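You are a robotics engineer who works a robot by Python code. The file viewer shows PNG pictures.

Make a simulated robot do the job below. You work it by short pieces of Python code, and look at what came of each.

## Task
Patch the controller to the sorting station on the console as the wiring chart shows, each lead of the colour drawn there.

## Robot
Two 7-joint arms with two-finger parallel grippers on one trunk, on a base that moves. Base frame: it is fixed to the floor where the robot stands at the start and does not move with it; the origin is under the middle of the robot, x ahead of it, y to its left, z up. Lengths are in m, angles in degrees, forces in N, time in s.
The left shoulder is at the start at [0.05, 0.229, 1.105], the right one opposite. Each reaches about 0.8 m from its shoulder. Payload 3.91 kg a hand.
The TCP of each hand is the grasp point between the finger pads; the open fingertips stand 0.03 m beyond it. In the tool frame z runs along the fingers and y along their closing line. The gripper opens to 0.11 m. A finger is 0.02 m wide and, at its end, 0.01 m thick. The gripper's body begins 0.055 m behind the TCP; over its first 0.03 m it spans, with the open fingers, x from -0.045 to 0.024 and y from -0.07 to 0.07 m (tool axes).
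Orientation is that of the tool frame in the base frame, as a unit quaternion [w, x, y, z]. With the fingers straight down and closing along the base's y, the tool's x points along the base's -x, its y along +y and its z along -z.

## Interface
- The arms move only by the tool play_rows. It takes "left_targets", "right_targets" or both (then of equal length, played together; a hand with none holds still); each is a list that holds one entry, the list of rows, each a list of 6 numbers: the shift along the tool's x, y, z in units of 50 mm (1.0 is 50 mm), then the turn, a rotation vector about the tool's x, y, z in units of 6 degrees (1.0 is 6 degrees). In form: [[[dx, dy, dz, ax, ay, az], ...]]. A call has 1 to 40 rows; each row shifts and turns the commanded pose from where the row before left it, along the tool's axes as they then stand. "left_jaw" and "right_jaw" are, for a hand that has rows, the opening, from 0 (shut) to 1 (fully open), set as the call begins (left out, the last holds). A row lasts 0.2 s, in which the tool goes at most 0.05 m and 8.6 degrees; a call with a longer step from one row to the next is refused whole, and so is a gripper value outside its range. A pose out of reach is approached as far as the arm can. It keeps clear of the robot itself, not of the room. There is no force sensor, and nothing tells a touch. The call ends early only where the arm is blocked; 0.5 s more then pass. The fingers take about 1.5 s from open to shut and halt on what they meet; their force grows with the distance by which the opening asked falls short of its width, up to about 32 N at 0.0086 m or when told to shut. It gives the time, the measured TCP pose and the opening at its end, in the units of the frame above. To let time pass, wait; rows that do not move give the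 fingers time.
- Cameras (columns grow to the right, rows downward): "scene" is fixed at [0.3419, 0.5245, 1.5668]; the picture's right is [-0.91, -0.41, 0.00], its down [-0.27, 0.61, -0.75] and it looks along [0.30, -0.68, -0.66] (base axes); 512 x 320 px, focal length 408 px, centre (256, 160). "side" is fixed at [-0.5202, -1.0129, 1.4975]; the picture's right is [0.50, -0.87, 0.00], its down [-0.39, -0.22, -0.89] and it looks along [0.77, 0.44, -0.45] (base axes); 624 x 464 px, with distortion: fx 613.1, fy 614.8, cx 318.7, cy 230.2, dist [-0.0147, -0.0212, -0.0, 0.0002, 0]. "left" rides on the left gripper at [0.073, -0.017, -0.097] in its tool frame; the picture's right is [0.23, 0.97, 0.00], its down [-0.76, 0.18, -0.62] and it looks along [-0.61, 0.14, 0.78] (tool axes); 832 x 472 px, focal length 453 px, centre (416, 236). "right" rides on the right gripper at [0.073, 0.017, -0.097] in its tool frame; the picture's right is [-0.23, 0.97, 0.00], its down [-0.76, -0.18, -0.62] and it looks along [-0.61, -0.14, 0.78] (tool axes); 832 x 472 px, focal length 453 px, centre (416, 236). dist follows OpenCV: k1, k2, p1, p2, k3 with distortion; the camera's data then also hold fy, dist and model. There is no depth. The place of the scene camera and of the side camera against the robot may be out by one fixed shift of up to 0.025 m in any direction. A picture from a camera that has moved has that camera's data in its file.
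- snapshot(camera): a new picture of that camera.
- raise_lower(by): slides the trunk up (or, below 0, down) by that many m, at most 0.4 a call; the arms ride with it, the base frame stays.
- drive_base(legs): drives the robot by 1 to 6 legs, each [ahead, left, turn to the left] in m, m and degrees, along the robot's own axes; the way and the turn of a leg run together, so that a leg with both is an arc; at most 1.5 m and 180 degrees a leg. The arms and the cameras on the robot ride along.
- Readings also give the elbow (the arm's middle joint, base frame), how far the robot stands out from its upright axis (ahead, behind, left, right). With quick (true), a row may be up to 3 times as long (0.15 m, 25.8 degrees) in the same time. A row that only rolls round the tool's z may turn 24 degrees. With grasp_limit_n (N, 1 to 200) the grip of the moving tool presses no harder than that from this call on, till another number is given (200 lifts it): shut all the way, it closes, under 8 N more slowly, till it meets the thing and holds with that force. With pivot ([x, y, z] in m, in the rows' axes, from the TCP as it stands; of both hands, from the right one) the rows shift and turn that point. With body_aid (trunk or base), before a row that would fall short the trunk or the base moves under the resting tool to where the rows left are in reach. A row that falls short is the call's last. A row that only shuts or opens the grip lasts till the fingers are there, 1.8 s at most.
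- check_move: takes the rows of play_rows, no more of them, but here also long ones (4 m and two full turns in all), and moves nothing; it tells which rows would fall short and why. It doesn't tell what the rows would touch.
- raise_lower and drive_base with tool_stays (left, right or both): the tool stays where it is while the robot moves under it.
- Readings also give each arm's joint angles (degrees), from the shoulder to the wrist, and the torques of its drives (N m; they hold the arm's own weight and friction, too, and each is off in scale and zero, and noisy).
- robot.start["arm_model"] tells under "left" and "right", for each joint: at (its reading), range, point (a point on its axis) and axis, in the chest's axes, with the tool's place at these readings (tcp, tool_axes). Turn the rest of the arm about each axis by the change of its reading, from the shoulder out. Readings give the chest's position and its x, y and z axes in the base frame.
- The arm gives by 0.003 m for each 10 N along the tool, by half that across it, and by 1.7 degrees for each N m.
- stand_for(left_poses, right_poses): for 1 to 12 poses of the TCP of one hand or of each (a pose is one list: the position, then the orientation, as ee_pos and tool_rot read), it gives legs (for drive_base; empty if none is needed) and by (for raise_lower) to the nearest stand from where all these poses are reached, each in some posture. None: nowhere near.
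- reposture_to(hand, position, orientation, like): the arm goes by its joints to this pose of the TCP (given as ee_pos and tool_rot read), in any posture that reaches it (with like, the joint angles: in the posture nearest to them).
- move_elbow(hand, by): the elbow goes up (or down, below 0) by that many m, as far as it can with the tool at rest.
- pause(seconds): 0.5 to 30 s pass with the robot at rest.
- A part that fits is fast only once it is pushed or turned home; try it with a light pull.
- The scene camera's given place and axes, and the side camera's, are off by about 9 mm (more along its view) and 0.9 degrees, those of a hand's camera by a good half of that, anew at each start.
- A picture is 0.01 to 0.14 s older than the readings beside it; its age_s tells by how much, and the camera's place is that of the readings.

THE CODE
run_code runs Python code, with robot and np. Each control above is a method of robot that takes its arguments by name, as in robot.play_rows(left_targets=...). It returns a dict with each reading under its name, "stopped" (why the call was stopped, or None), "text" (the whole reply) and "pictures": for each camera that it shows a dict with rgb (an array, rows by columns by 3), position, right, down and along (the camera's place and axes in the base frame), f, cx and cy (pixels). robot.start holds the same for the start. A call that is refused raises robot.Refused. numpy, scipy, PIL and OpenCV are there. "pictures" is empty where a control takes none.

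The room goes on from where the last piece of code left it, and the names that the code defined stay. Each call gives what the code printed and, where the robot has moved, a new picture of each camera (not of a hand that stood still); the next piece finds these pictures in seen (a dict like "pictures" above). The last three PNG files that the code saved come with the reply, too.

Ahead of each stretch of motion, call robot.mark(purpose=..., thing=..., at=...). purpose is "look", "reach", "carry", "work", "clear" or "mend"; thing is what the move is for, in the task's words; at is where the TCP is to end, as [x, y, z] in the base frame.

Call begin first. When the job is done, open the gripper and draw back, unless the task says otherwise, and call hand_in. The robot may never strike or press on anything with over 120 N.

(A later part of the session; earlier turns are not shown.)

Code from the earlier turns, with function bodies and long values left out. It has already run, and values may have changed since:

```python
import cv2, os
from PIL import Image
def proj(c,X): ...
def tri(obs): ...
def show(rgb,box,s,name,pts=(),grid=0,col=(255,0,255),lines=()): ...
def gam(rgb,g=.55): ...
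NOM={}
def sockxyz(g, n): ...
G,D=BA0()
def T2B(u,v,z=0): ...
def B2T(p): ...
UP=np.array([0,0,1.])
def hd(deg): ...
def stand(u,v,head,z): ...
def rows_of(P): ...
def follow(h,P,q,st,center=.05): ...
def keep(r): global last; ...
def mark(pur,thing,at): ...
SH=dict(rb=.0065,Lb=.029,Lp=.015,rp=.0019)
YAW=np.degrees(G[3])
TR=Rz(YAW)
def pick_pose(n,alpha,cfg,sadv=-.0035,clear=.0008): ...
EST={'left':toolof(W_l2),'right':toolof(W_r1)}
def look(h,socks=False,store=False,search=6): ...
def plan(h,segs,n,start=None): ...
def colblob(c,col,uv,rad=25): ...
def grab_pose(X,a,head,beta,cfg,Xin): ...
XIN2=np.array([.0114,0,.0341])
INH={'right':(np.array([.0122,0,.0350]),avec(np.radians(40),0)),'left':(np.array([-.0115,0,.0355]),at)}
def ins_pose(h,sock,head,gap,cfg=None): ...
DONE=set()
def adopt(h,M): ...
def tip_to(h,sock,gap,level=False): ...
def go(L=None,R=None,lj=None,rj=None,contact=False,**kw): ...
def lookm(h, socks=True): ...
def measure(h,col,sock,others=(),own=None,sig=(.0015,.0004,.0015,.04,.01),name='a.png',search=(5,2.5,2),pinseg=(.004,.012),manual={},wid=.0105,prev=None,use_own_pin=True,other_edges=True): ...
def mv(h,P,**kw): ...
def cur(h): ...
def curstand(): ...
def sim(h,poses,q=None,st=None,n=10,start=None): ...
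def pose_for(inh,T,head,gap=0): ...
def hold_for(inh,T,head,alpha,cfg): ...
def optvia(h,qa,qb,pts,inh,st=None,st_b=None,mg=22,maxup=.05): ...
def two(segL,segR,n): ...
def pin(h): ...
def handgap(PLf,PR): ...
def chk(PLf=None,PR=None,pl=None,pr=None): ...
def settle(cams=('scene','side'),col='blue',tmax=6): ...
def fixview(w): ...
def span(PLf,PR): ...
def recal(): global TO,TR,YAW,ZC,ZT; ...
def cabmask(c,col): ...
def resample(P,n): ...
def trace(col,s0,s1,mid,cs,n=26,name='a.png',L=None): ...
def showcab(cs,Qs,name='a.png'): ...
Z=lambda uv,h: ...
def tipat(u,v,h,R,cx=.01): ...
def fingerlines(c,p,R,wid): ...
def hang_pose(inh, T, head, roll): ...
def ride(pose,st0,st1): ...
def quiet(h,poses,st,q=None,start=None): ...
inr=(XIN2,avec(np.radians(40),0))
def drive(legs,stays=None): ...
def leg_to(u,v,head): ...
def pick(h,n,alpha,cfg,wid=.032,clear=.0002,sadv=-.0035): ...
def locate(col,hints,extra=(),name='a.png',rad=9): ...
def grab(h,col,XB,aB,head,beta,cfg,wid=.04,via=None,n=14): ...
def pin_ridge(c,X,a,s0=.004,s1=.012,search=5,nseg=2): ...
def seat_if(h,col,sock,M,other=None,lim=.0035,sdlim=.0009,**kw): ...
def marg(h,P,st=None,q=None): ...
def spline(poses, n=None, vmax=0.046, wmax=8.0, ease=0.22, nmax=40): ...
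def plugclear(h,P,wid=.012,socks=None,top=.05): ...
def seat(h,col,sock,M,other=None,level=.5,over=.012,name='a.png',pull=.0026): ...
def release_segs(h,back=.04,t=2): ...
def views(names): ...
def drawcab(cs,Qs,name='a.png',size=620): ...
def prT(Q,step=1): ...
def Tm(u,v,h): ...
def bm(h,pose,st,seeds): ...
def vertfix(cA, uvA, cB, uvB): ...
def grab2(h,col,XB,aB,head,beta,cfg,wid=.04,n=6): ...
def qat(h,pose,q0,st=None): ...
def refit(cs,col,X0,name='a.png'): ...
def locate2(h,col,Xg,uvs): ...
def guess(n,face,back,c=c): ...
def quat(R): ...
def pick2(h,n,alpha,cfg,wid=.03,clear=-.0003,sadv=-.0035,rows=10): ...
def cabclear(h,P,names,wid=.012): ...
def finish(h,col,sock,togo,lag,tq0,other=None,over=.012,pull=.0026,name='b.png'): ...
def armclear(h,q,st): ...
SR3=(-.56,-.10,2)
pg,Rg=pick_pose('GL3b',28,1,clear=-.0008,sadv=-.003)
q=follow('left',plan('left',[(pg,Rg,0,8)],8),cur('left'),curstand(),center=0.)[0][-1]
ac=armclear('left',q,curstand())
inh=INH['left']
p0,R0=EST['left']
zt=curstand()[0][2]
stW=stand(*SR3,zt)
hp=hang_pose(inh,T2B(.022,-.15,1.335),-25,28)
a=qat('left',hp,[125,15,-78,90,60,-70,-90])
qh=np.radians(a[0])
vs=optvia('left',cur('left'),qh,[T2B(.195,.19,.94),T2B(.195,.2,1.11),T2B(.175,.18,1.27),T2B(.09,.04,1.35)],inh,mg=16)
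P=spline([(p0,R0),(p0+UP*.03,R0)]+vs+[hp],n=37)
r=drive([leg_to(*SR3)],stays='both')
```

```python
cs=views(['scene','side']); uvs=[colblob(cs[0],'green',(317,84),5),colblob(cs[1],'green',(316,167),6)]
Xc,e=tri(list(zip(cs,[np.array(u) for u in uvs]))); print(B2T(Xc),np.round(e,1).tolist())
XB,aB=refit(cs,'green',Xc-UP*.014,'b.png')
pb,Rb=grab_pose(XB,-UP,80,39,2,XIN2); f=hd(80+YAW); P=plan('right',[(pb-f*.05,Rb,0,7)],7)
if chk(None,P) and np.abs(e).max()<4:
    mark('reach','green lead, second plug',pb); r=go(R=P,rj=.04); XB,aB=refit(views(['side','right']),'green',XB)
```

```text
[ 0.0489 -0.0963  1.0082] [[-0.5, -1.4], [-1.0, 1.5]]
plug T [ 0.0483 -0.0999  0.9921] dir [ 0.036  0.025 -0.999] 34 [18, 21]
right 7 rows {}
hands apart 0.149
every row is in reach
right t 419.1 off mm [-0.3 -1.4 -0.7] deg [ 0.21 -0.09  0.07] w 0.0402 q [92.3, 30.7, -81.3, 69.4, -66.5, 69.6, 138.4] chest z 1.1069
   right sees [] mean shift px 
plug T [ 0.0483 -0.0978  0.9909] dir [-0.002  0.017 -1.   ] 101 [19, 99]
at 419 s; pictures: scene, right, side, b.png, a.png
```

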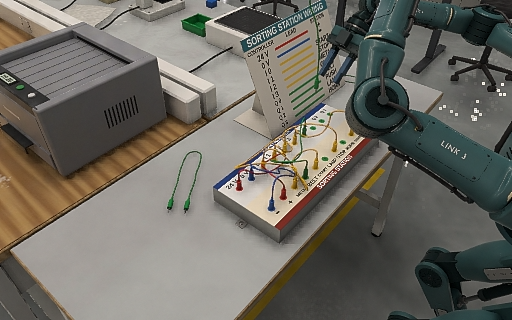

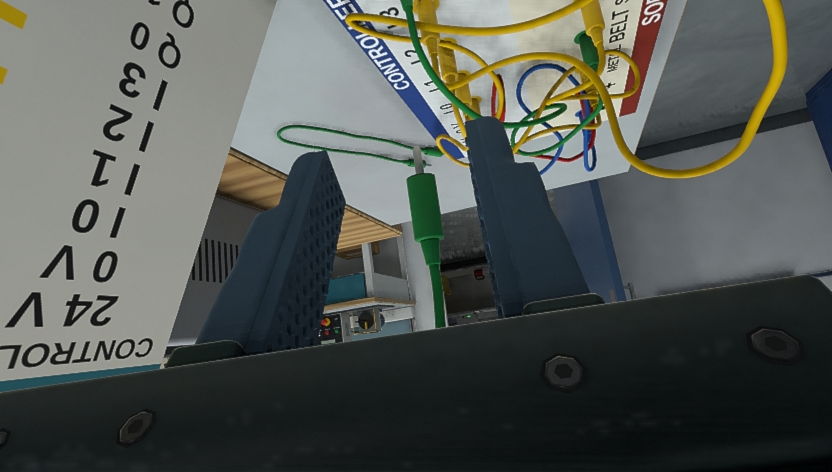

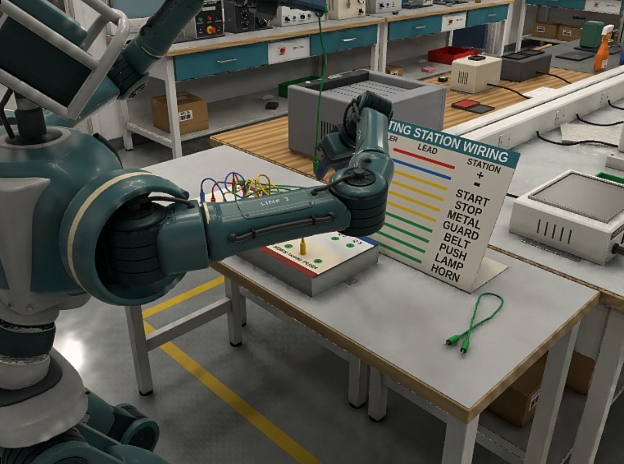

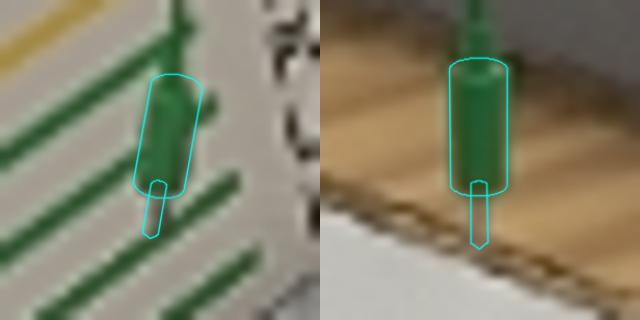

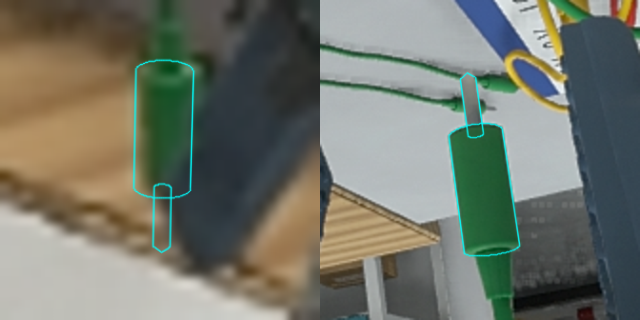

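```python
if grab2('right','green',XB,aB,80,39,2):
    Image.open('a.png').save('b.png'); inh=INH['right']
    ph,Rh=ins_pose('right','Q1',87,SH['Lp']+.004); pa,Ra=hang_pose(INH['left'],T2B(.065,-.015,1.145),-22,15)
    PLf,PR=two([(pa,Ra,0,13)],[(ph+UP*.04+TR@[0,-.004,0],Rh,0,9),(ph,None,5,13)],13)
    t=robot.check_move(right_targets=[rows_of(PR+[ins_pose('right','Q1',87,-.013)])])['text']; print(t,span(PLf,PR),plugclear('right',PR,top=.06),cabclear('right',PR,['y3']))
    if chk(PLf,PR,pin('left'),pin('right')) and t=='every row is in reach' and span(PLf,PR).max()<.36:
        mark('carry','green plug to Q1',ph); r=go(L=PLf,R=PR)
        M=measure('right','green','Q1',['side'],sig=(.0004,.0003,.0006,.015,.01),other_edges=False)
```

```text
right 6 rows {}
hands apart 0.126
every row is in reach
right t 420.7 off mm [ 0.  -0.1 -0.9] deg [-0.37 -0.    0.06] w 0.0402 q [92.7, 22.4, -82.1, 63.5, -67.7, 67.9, 140.3] chest z 1.1069
in hand X mm [11.64 -0.35 32.49] beta,gam [38.3 -0. ] sd [0.17 0.06 0.25] [1.2 0.2] tip [20.62 -0.35 43.88] [(97, 0.05)]
off mm [ 0.2 -0.3 -1.6]
right t 421.4 off mm [-0.1  0.  -0.8] deg [-0.05  0.13  0.02] w 0.0103 q [92.5, 22.5, -82.0, 63.5, -67.5, 67.8, 140.2] chest z 1.1069
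in hand X mm [11.32 -0.04 32.46] beta,gam [38.7  0.1] sd [0.23 0.09 0.47] [1.2 0.5] tip [20.39 -0.02 43.78] [(36, 0.16)]
every row is in reach [0.34 0.34 0.33 0.32 0.31 0.3  0.3 ] {'Q0': 25.1, 'GUARD': 29.6} {'y3': (36, 13)}
left 13 rows {}
right 13 rows {('pin', 'console'): (4.0, 13)}
hands apart 0.126
every row is in reach
left t 424.5 off mm [-0.3 -0.9  1.2] deg [-0.09  0.    0.07] w 0.0105 q [85.7, 35.1, -59.5, 98.6, 55.3, -58.7, -131.6] chest z 1.1069
right t 424.5 off mm [-1.8  2.3 -1. ] deg [-0.18  0.12 -0.07] w 0.0103 q [80.5, 21.8, -83.1, 58.4, -67.9, 64.2, 123.5] chest z 1.1069
   right sees ['Q1', 'LAMP'] mean shift px [-3.9  0.1]
   side sees ['PUSH'] mean shift px [-0.  -0.1]
right Q1 tip-socket (u,v,z) mm [-1.95  0.92  3.82] sd [0.18 0.71 0.43] tilt(T) deg [ 0.1 -0. ]
   in hand [11.37 -0.13 32.15] [38.7 -0.1] tool off [-1.1  1.  -0.1] edges [27, 0] pins [[(125, 0.94, -0.04), (130, 0.97, 0.07)], []]
at 424 s; pictures: scene, right, left, side, b.png, a.png
```

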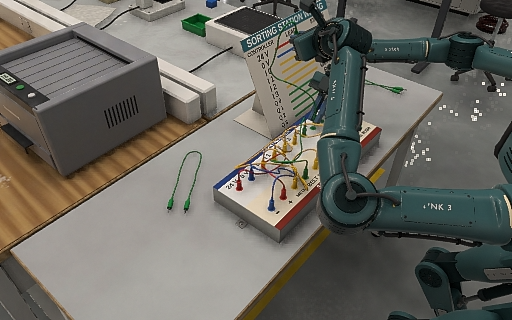

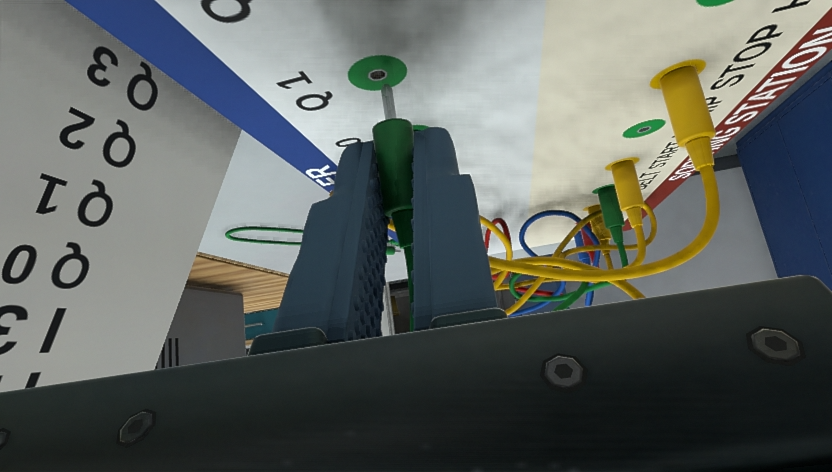

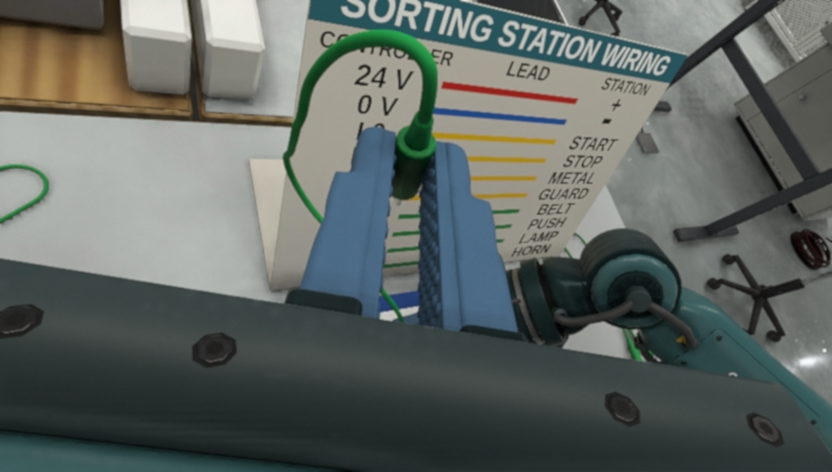

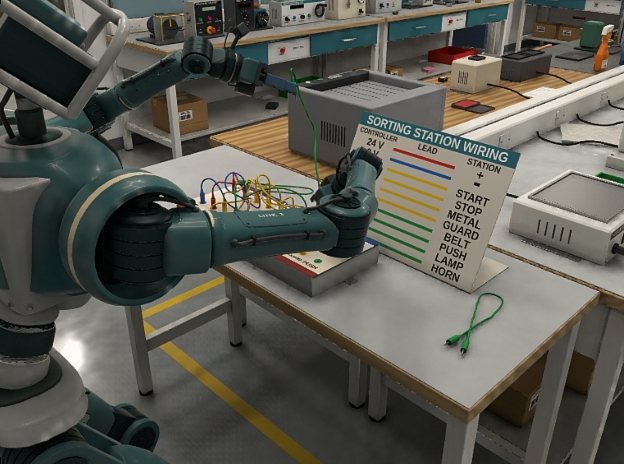

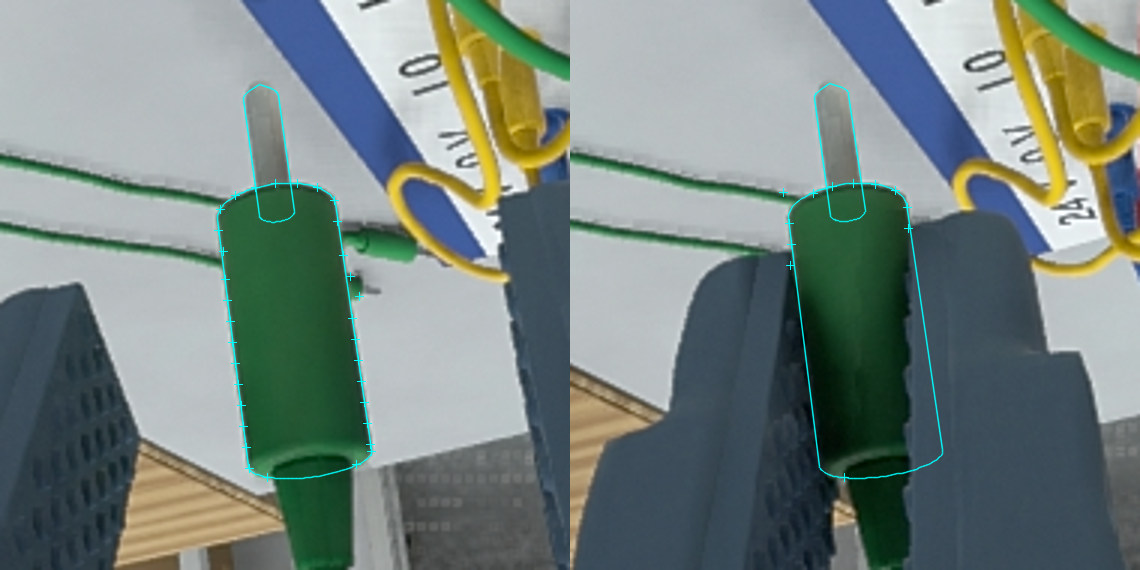

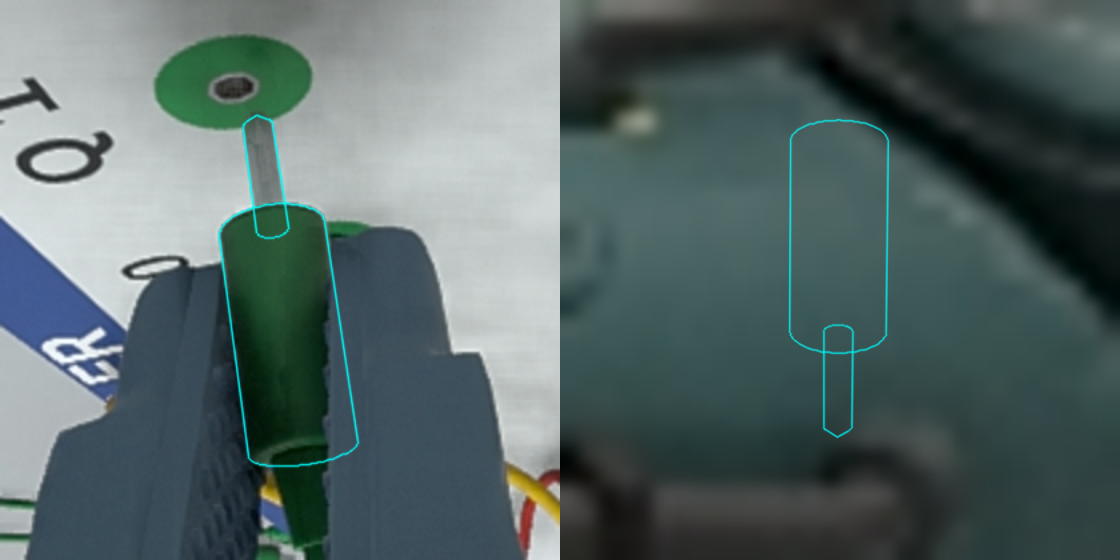

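```python
def seat2(h,col,sock,M,others=(),other=None,**kw):
    d=M['tip']-sockxyz(G,sock)
    if np.linalg.norm(d[:2])>.004 or not .002<d[2]<.009: print('look first'); return False
    if np.linalg.norm(d[:2])>.0009:
        adopt(h,M); p1,R1=tip_to(h,sock,.0022,level=.5); p1[:2]+=.2*d[:2]; mark('work','%s plug into %s'%(col,sock),p1-UP*(SH['Lp']+.0022))
        mv(h,plan(h,[(p1,R1,0,3)],3),contact=True)
        M=measure(h,col,sock,others,sig=(.0004,.0003,.0005,.012,.008),other_edges=False,**kw); d=M['tip']-sockxyz(G,sock)
        if np.linalg.norm(d[:2])>.002 or d[2]<0: print('look first'); return M
    return seat(h,col,sock,M,other,name='b.png')
print(seat2('right','green','Q1',M))
```

```text
right t 425.2 off mm [0.8 0.1 1.6] deg [-0.04 -0.03 -0.09] w 0.0103 q [80.5, 21.5, -83.0, 57.4, -67.7, 64.4, 122.8] chest z 1.1069
   right sees ['Q1', 'LAMP'] mean shift px [ 1.7 -1.8]
right Q1 tip-socket (u,v,z) mm [ 0.31 -0.12  2.9 ] sd [0.2  0.71 0.43] tilt(T) deg [0.2 0. ]
   in hand [11.42 -0.11 32.02] [38.7 -0.2] tool off [ 0.6 -0.4  0.6] edges [29] pins [[(134, 0.94, -0.08), (116, 0.97, 0.09)]]
right t 426.6 off mm [-0.3  0.1  2.6] deg [ 0.22 -0.37  0.09] w 0.0103 q [79.8, 21.4, -82.9, 57.1, -67.6, 63.8, 122.0] chest z 1.107
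 in the mouth: lag mm 1.6 force [-2.5 -2.4 -4.2]
right t 428.1 off mm [ 0.4  1.5 11.2] deg [ 0.85 -0.76 -0.09] w 0.0103 q [78.1, 21.1, -82.6, 56.1, -67.3, 62.6, 120.2] chest z 1.1087
 pressed: left to go mm -1.8 force [ -0.7  -2.1 -18.6]
   right sees ['LAMP', 'HORN'] mean shift px [-4.2  1.6]
right Q1 gap mm 0.07 lateral [0.77 0.63] by ['LAMP', 'HORN'] cost 8.5
right t 428.9 off mm [ 0.7  1.8 -2.3] deg [ 0.28 -0.14 -0.09] w 0.0103 q [78.6, 21.0, -83.0, 56.3, -67.7, 63.1, 121.1] chest z 1.1071
 pulled to 1.7 : rise mm 0.2 force [-2.5 -3.2  1.8]
   right sees ['LAMP', 'HORN'] mean shift px [-1.7 -2.6]
right Q1 gap mm 0.03 lateral [0.8 0.6] by ['LAMP', 'HORN'] cost 7.9
True
at 429 s; pictures: scene, right, side, a.png, b.png
```

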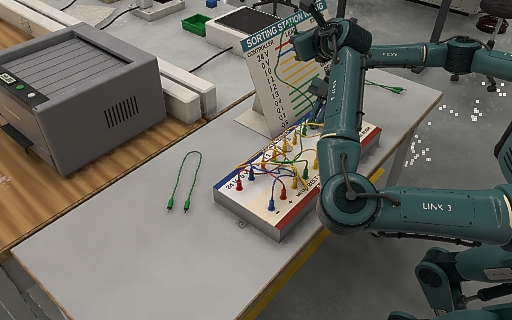

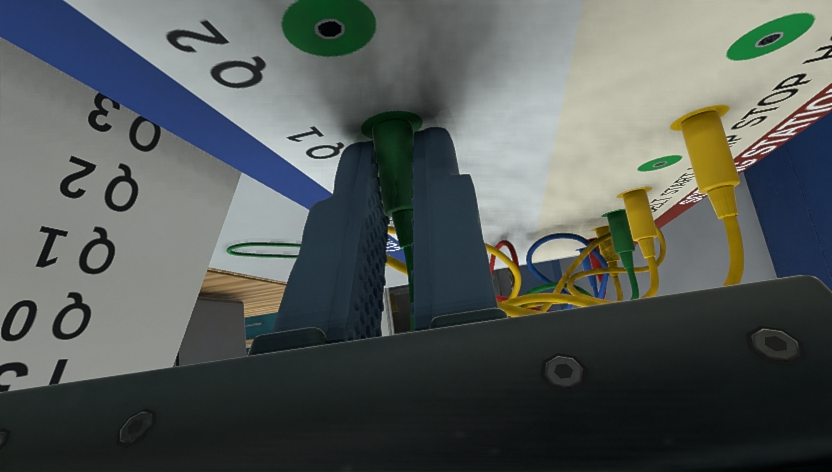

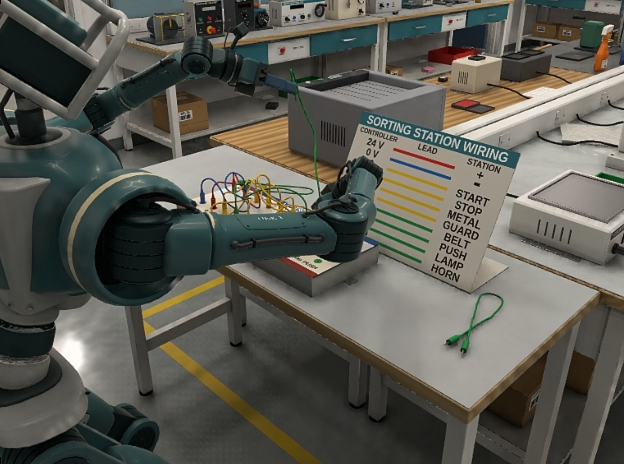

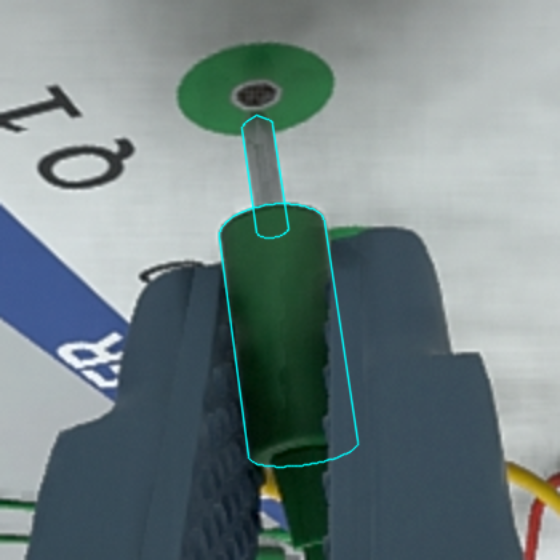

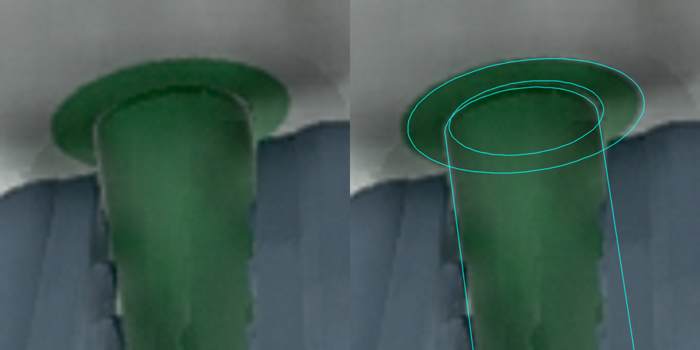

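```python
inh=INH['left']; pa,Ra=hang_pose(inh,T2B(.065,0.,1.025),-18,5); pr_,Rr_=EST['right']; wr_=pose_for(inr,T2B(.035,-.265,.895),95)
PLf,PR=two([(pa,Ra,0,10)],[(pr_-UP*.002,None,0,1),(pr_-Rr_[:,2]*.05,None,4,9),(wr_[0],wr_[1],7,16)],16)
print(cabclear('left',PLf,['y3']),cabclear('right',PR,['y3']),plugclear('right',PR,wid=.021,top=.06,socks=DONE-{'Q1'}),marg('right',PR))
cw=dict(M['cs'][0],t=wr_[0]+wr_[1]@NOM['right'][0],R=wr_[1]@NOM['right'][1]); print(proj(cw,sockxyz(G,'PUSH')),proj(cw,sockxyz(G,'PUSH')+UP*.045))
if chk(PLf,PR,pin('left')):
    mark('carry','green plug to PUSH',pa); r=go(L=PLf,R=PR,rj=.021)
    show(gam(look('side')['c']['rgb'],.8),(200,90,400,280),5,'a.png')
```

```text
{'y3': (43, 10)} {'y3': (32, 1)} {'Q0': 25.6, 'GUARD': 24.3} (0.0, [44, 44, 46, 46, 40, 35], [82, 37, -80, 57, -60, 80, 103])
[593.1091  64.2307] [617.0533 157.3306]
left 16 rows {}
right 16 rows {('finger', 'console'): (2.2, 4)}
hands apart 0.135
every row is in reach
left t 432.6 off mm [0.3 1.1 0.8] deg [ 0.16 -0.14 -0.02] w 0.0105 q [76.4, 37.8, -67.3, 104.4, 39.5, -58.4, -127.2] chest z 1.1073
right t 432.6 off mm [-0.1 -2.1  0.2] deg [-0.14  0.   -0.23] w 0.0214 q [80.9, 37.3, -78.2, 57.1, -60.9, 80.7, 103.4] chest z 1.1073
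at 433 s; pictures: scene, right, left, side, a.png
```

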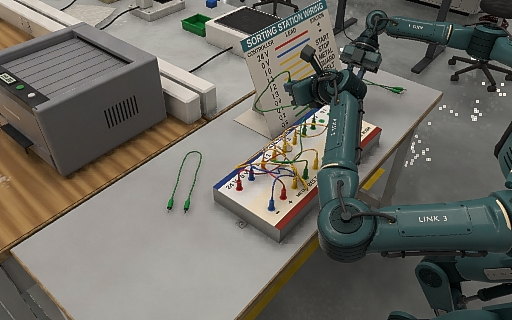

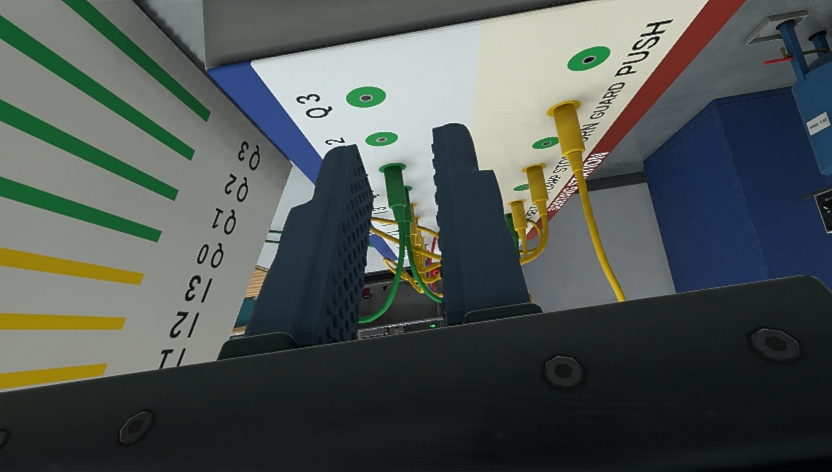

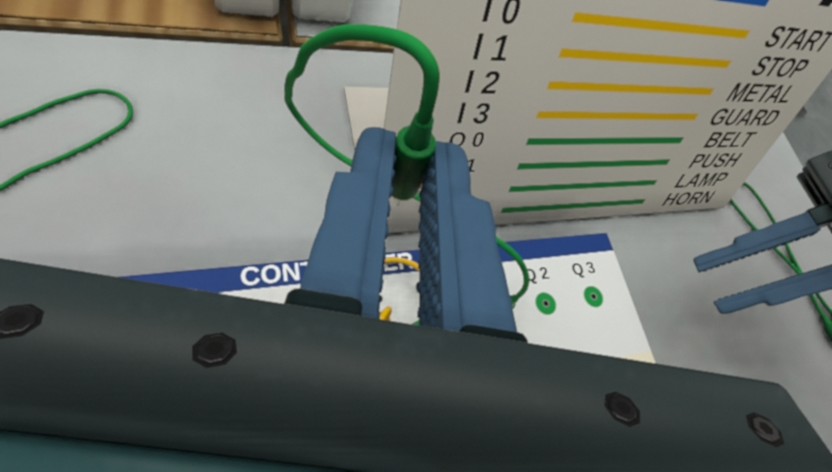

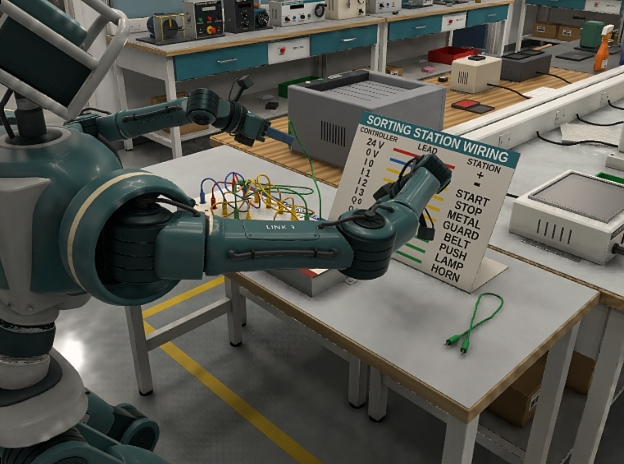

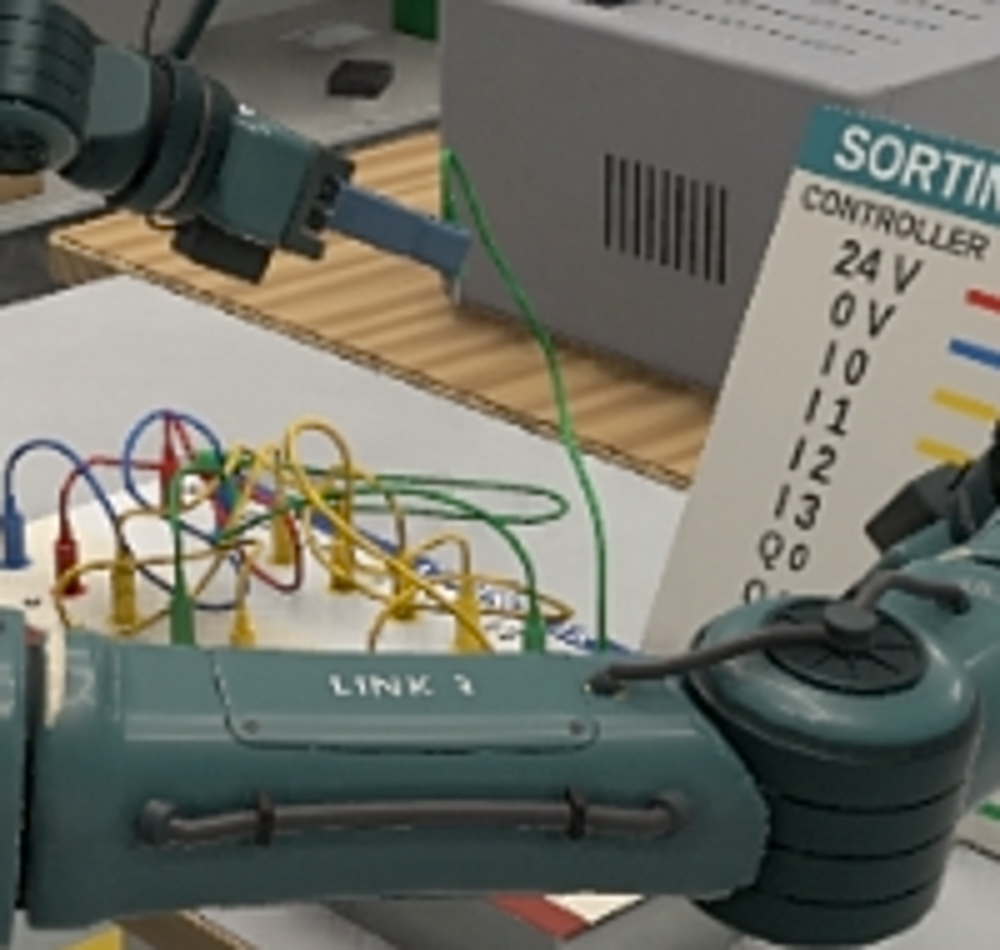

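```python
HP=-13; ph,Rh=ins_pose('left','PUSH',HP,SH['Lp']+.0045)
P=spline([EST['left'],pose_for(inh,T2B(.025,-.11,1.025),-15),pose_for(inh,T2B(-.04,-.205,.985),HP),pose_for(inh,T2B(-.052,-.211,.915),HP),(ph,Rh)],n=21)
t=robot.check_move(left_targets=[rows_of(P+[ins_pose('left','PUSH',HP,-.013)])])['text']; print(t,cabclear('left',P,['y3']),plugclear('left',P+[ins_pose('left','PUSH',HP,0)],top=.06),marg('left',P))
if chk(P,None,pin('left')) and t=='every row is in reach' and cabclear('left',P,['y3'])['y3'][0]>12:
    mark('carry','green plug to PUSH',ph); r=mv('left',P)
    M=measure('left','green','PUSH',['right'],sig=(.0015,.0003,.0015,.02,.01),pinseg=(.004,.012),search=(7,3,2))
    show(gam(look('scene')['c']['rgb'],.8),(240,50,420,200),6,'b.png')
```

```text
every row is in reach {'y3': (23, 21)} {'GUARD': 16.4} (0.0, [40, 39, 40, 37, 28, 25, 25, 25], [75, 2, -99, 99, 11, -82, -87])
left 21 rows {('pin', 'console'): (4.5, 21)}
hands apart 0.054
every row is in reach
left t 437.3 off mm [-1.5 -1.4  1. ] deg [ 0.39 -0.07 -0.09] w 0.0105 q [67.9, 2.9, -92.0, 99.6, 6.3, -83.1, -94.6] chest z 1.1073
   left sees ['Q3', 'HORN'] mean shift px [-1.5 -0.7]
   right sees ['Q2', 'Q3', 'LAMP', 'HORN', 'PUSH'] mean shift px [1.8 0.6]
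left PUSH tip-socket (u,v,z) mm [-1.72 -0.45  4.67] sd [0.2  0.35 0.18] tilt(T) deg [-1.6  1. ]
   in hand [-11.53  -0.67  34.57] [-63.3  -0.6] tool off [-0.7 -0.3  0.4] edges [26, 69] pins [[], [(81, 1.07, -0.45), (79, 1.16, -0.1)]]
at 437 s; pictures: scene, left, side, a.png, b.png
```

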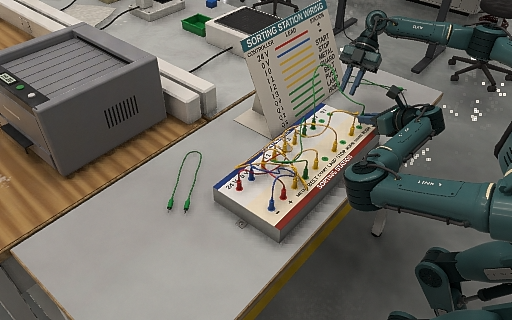

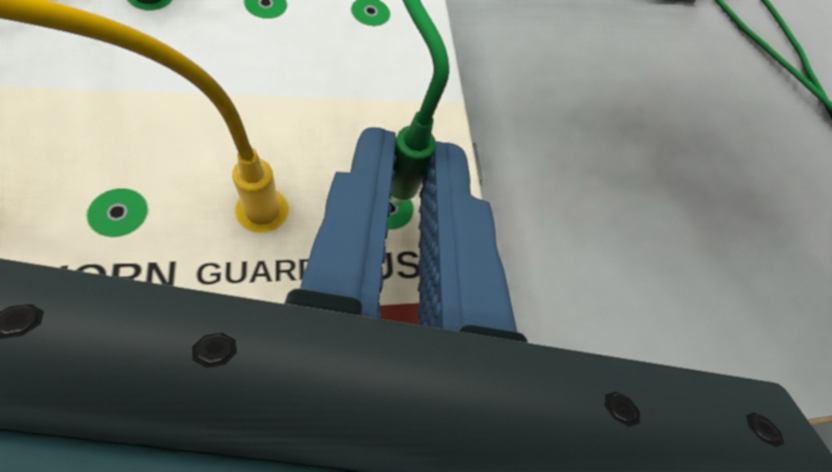

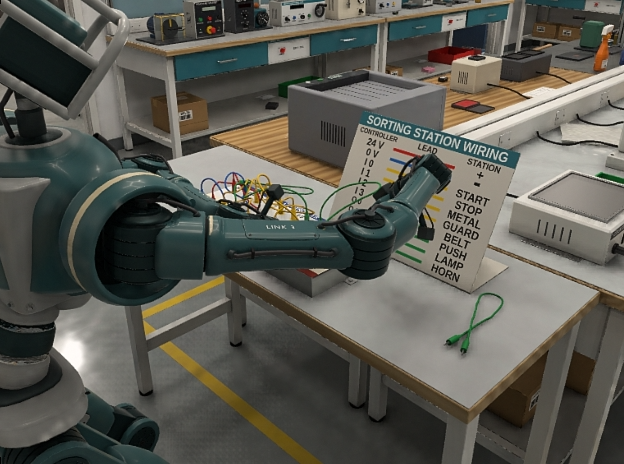

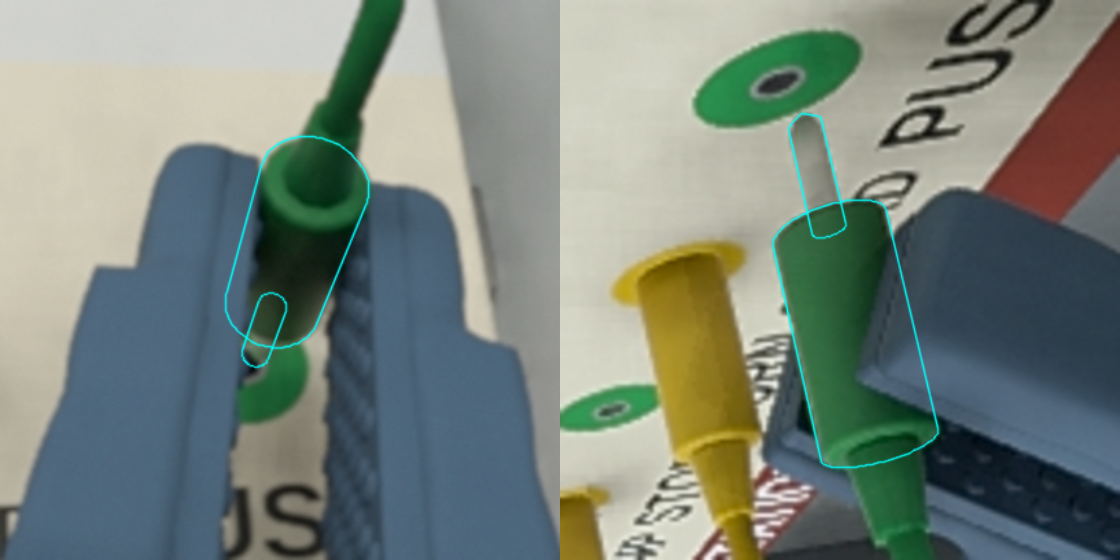

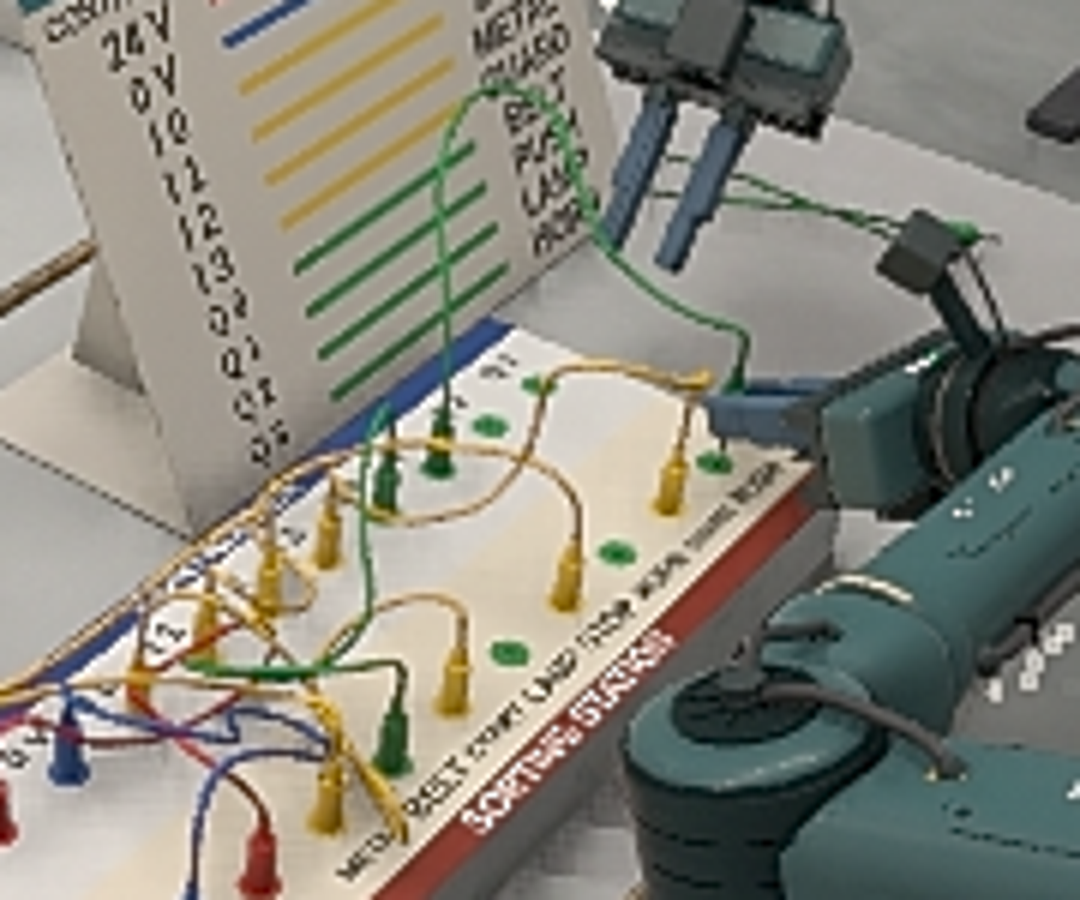

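```python
print(seat2('left','green','PUSH',M,['right'],'right'))
```

```text
left t 438.1 off mm [-0.7  0.9  0.1] deg [-0.15  0.1   0.02] w 0.0105 q [67.4, 3.3, -92.5, 99.6, 4.9, -82.4, -93.7] chest z 1.1073
   left sees ['Q3', 'HORN'] mean shift px [-0.5 -0.3]
   right sees ['Q2', 'Q3', 'LAMP', 'HORN', 'PUSH'] mean shift px [1.8 0.6]
left PUSH tip-socket (u,v,z) mm [-0.43 -0.18  2.26] sd [0.19 0.31 0.49] tilt(T) deg [-0.5  0.8]
   in hand [-11.53  -0.72  34.53] [-63.1  -1. ] tool off [-0.2 -0.2  0. ] edges [23, 0] pins [[], [(64, 1.01, -0.56), (103, 1.16, 0.04)]]
left t 439.5 off mm [0.5 2.2 0.4] deg [-0.09 -0.23  0.26] w 0.0105 q [66.7, 3.4, -93.2, 99.2, 3.5, -81.8, -92.8] chest z 1.1074
 in the mouth: lag mm 0.4 force [-1.1 -1.4 -1.9]
left t 440.9 off mm [-0.8  1.2 11.2] deg [-0.99 -1.8   0.38] w 0.0105 q [65.2, 3.2, -94.8, 97.8, -0.1, -80.9, -91.0] chest z 1.1073
 pressed: left to go mm -0.8 force [ -1.9  -4.5 -20.3]
   left sees ['HORN'] mean shift px [-0.8  1.5]
left PUSH gap mm 0.09 lateral [0.02 0.17] by ['HORN'] cost 0.4
left t 441.7 off mm [ 1.1  0.6 -2.9] deg [ 0.   -0.25  0.32] w 0.0105 q [65.8, 3.4, -94.0, 98.4, 2.4, -81.1, -92.1] chest z 1.1068
 pulled to 2.0 : rise mm -0.1 force [-2.5  3.1  4.5]
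   left sees ['HORN'] mean shift px [-3.3  1. ]
left PUSH gap mm -0.22 lateral [0.05 0.29] by ['HORN'] cost 1.4
   right sees ['Q2', 'Q3', 'LAMP', 'HORN'] mean shift px [2.1 1. ]
True
at 442 s; pictures: scene, left, side, a.png, b.png
```

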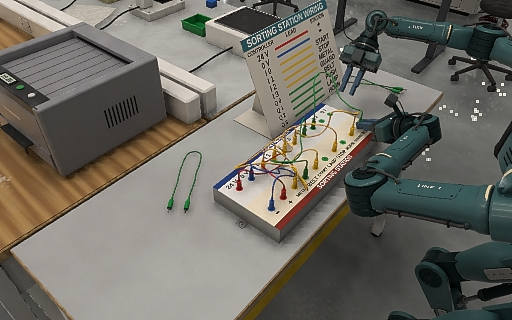

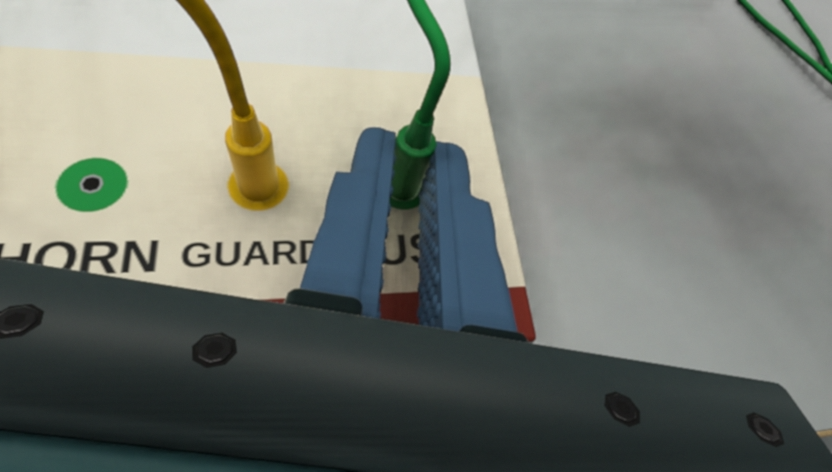

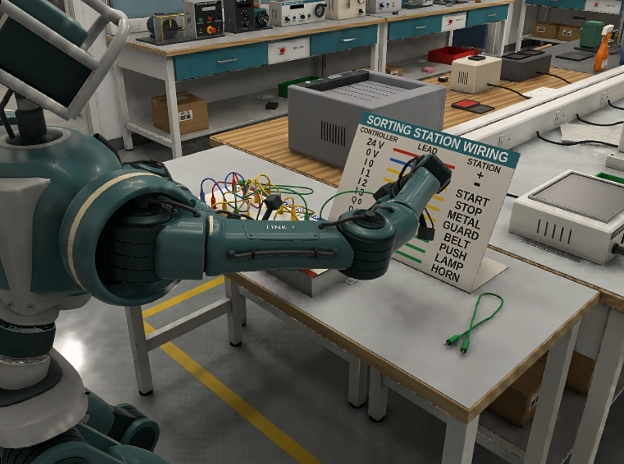

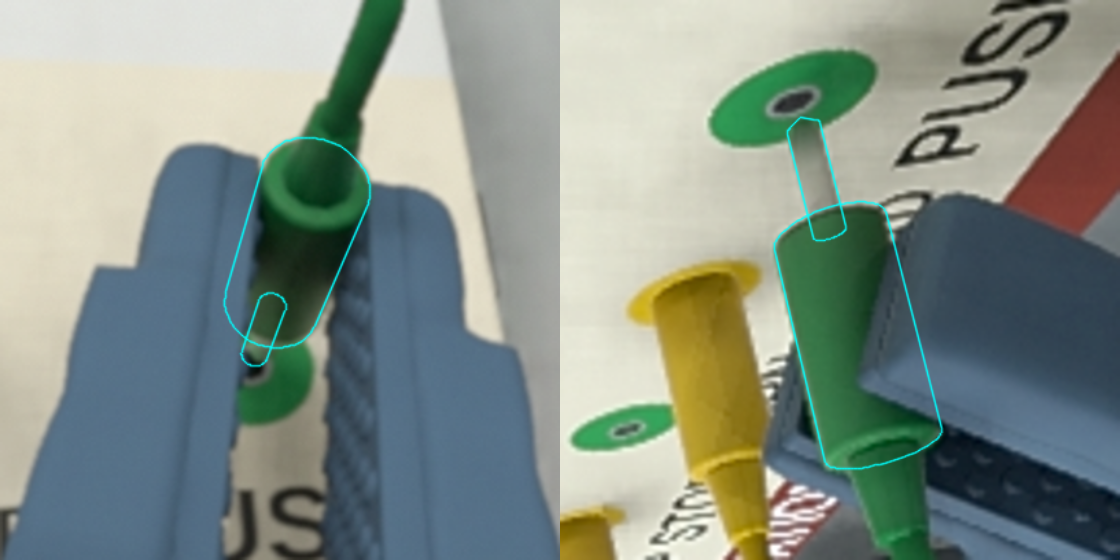

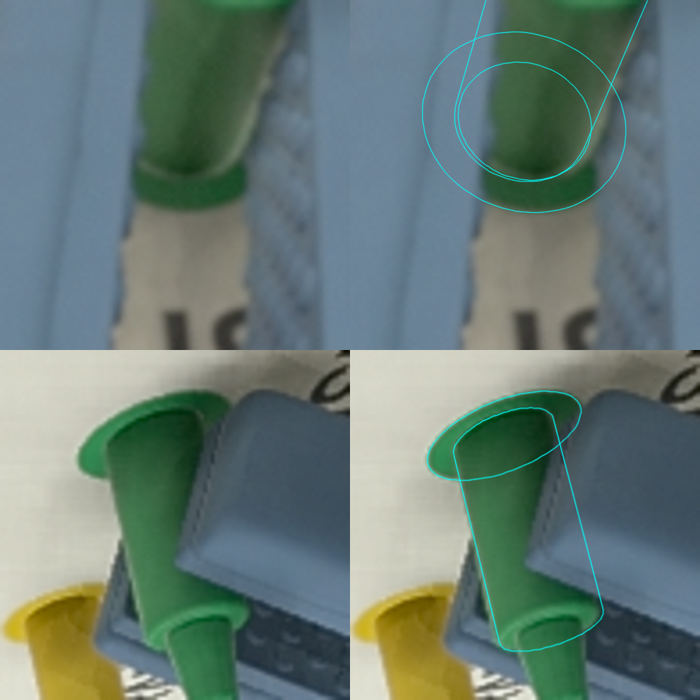

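```python
import inspect
pics={k:robot.snapshot(camera=k)['pictures'][k] for k in ['scene','side','left','right']}
Image.fromarray(np.hstack([cv2.resize(gam(pics['scene']['rgb'],.8),(1024,640),interpolation=cv2.INTER_CUBIC),cv2.resize(gam(pics['side']['rgb'],.8),(860,640),interpolation=cv2.INTER_CUBIC)])).save('a.png')
Image.fromarray(gam(pics['left']['rgb'],.7)).save('b.png')
Image.fromarray(gam(pics['right']['rgb'],.7)).save('c.png')
print(last['text'])
```

```text
clock: 441.7
left_ee_pos: [0.4183, -0.4535, 0.8753]
left_tool_rot: [0.133, 0.827, -0.208, 0.505]
left_width: 0.0105
left_joint angles: [65.8, 3.4, -94.0, 98.4, 2.4, -81.1, -92.1]
left_joint torques: [14.61, -2.36, 4.53, 3.02, -1.55, 0.01, -0.18]
left_elbow: [0.3551, -0.0813, 0.9816]
right_ee_pos: [0.5051, -0.5593, 0.9281]
right_tool_rot: [0.262, -0.599, 0.725, 0.217]
right_width: 0.0214
right_joint angles: [80.9, 37.2, -78.2, 57.0, -60.9, 80.7, 103.5]
right_joint torques: [16.77, 1.06, 5.31, 1.07, 0.59, -0.08, 0.01]
right_elbow: [0.1809, -0.687, 1.0689]
left joints allow a turn about the tool's z of: [130.0, -140.0]
trunk travel left (down, up): [-0.327, 0.176]
robot x, y, heading: [-0.0221, -0.2224, -13.4]
stands out: [0.651, 0.295, 0.295, 0.464]
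chest position: [-0.0223, -0.2262, 1.1068]
chest axes: [[0.9719, -0.2353, -0.0003], [0.2353, 0.9719, 0.0001], [0.0003, -0.0002, 1.0]]
at 442 s; pictures: a.png, b.png, c.png
```

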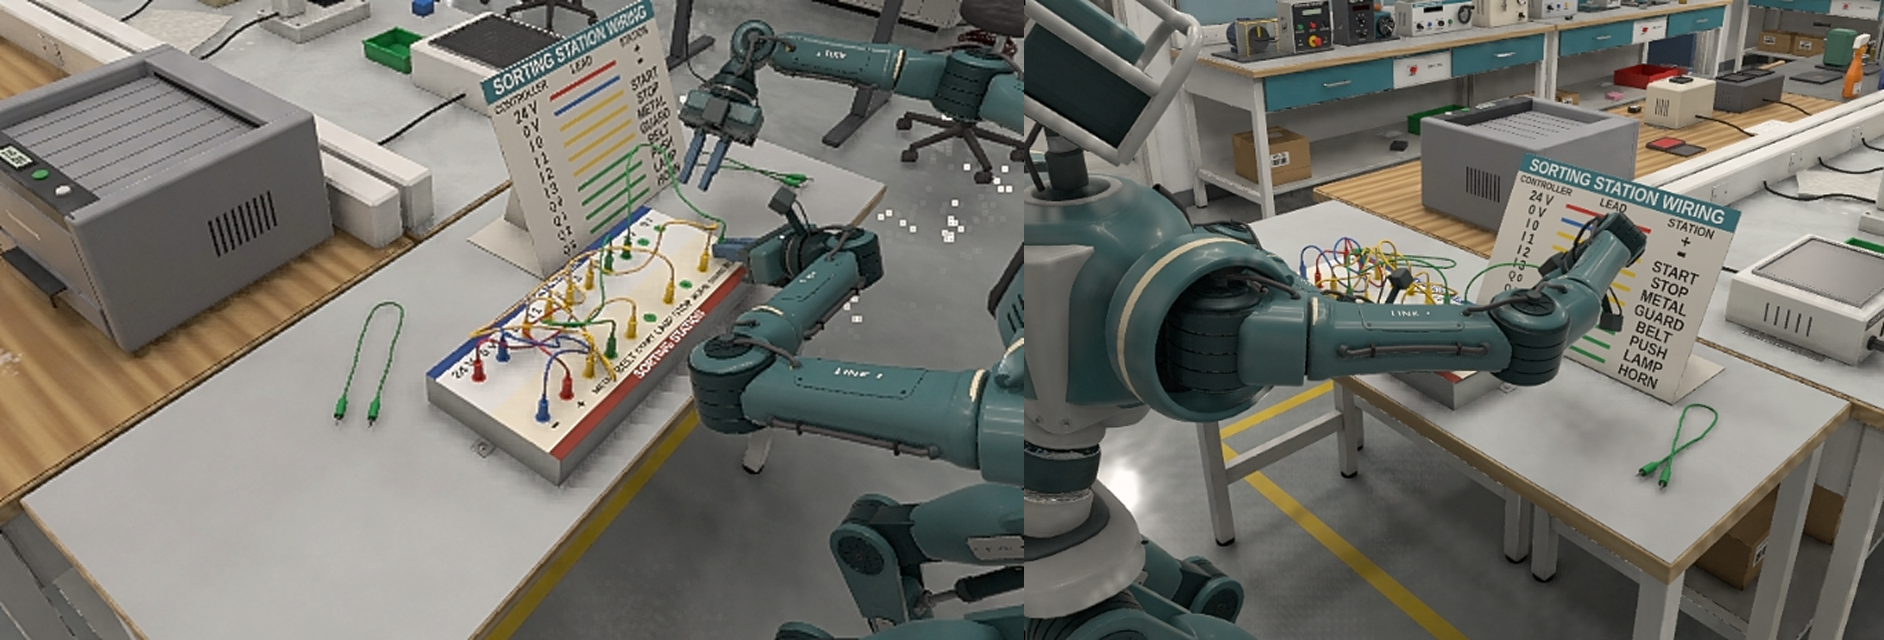

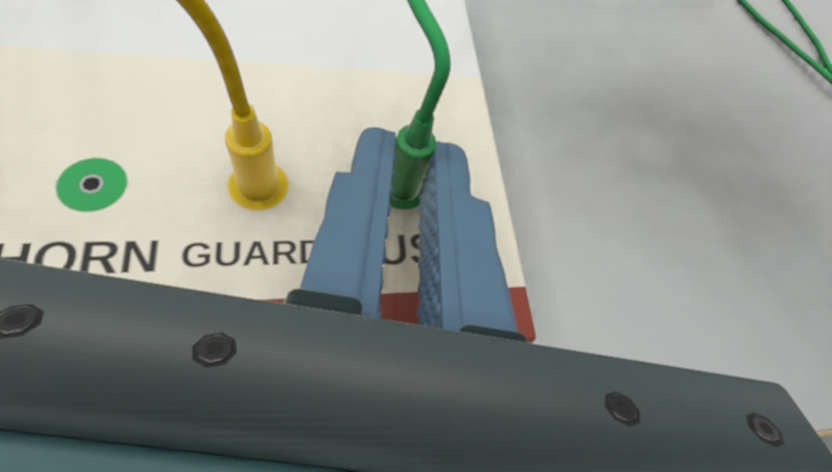

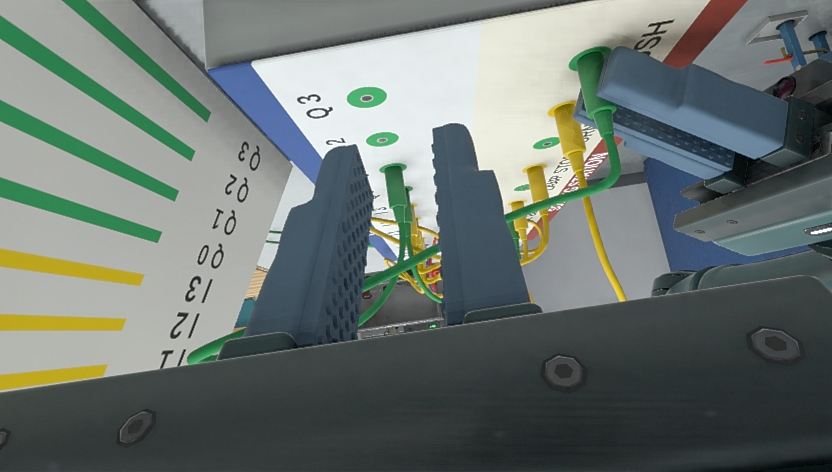

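```python
cs=views(['scene','side','right','left'])
mids=[Tm(55,-115,90),Tm(85,-125,140),Tm(100,-170,140),Tm(60,-195,95),Tm(0,-205,65),Tm(-40,-212,58)]
Q=trace('green','Q1','PUSH',mids,cs,L=.375); prT(Q)
drawcab(cs[:3],[Q])
```

```text
right sees ['Q2', 'Q3', 'LAMP', 'HORN'] mean shift px [2.1 1. ]
   left sees ['HORN'] mean shift px [-1.4 -5.2]
green length 0.38
[(50, -115, 37), (51, -115, 52), (56, -119, 66), (62, -126, 78), (69, -135, 88), (77, -145, 95), (85, -157, 101), (94, -169, 104), (103, -181, 105), (112, -194, 105), (116, -208, 105), (116, -224, 104), (110, -237, 105), (97, -245, 105), (82, -245, 100), (69, -240, 94), (58, -231, 88), (48, -220, 84), (37, -212, 79), (25, -207, 71), (11, -205, 65), (-4, -202, 62), (-19, -201, 60), (-33, -204, 58), (-46, -208, 52), (-50, -207, 37)]
at 442 s; pictures: a.png
```

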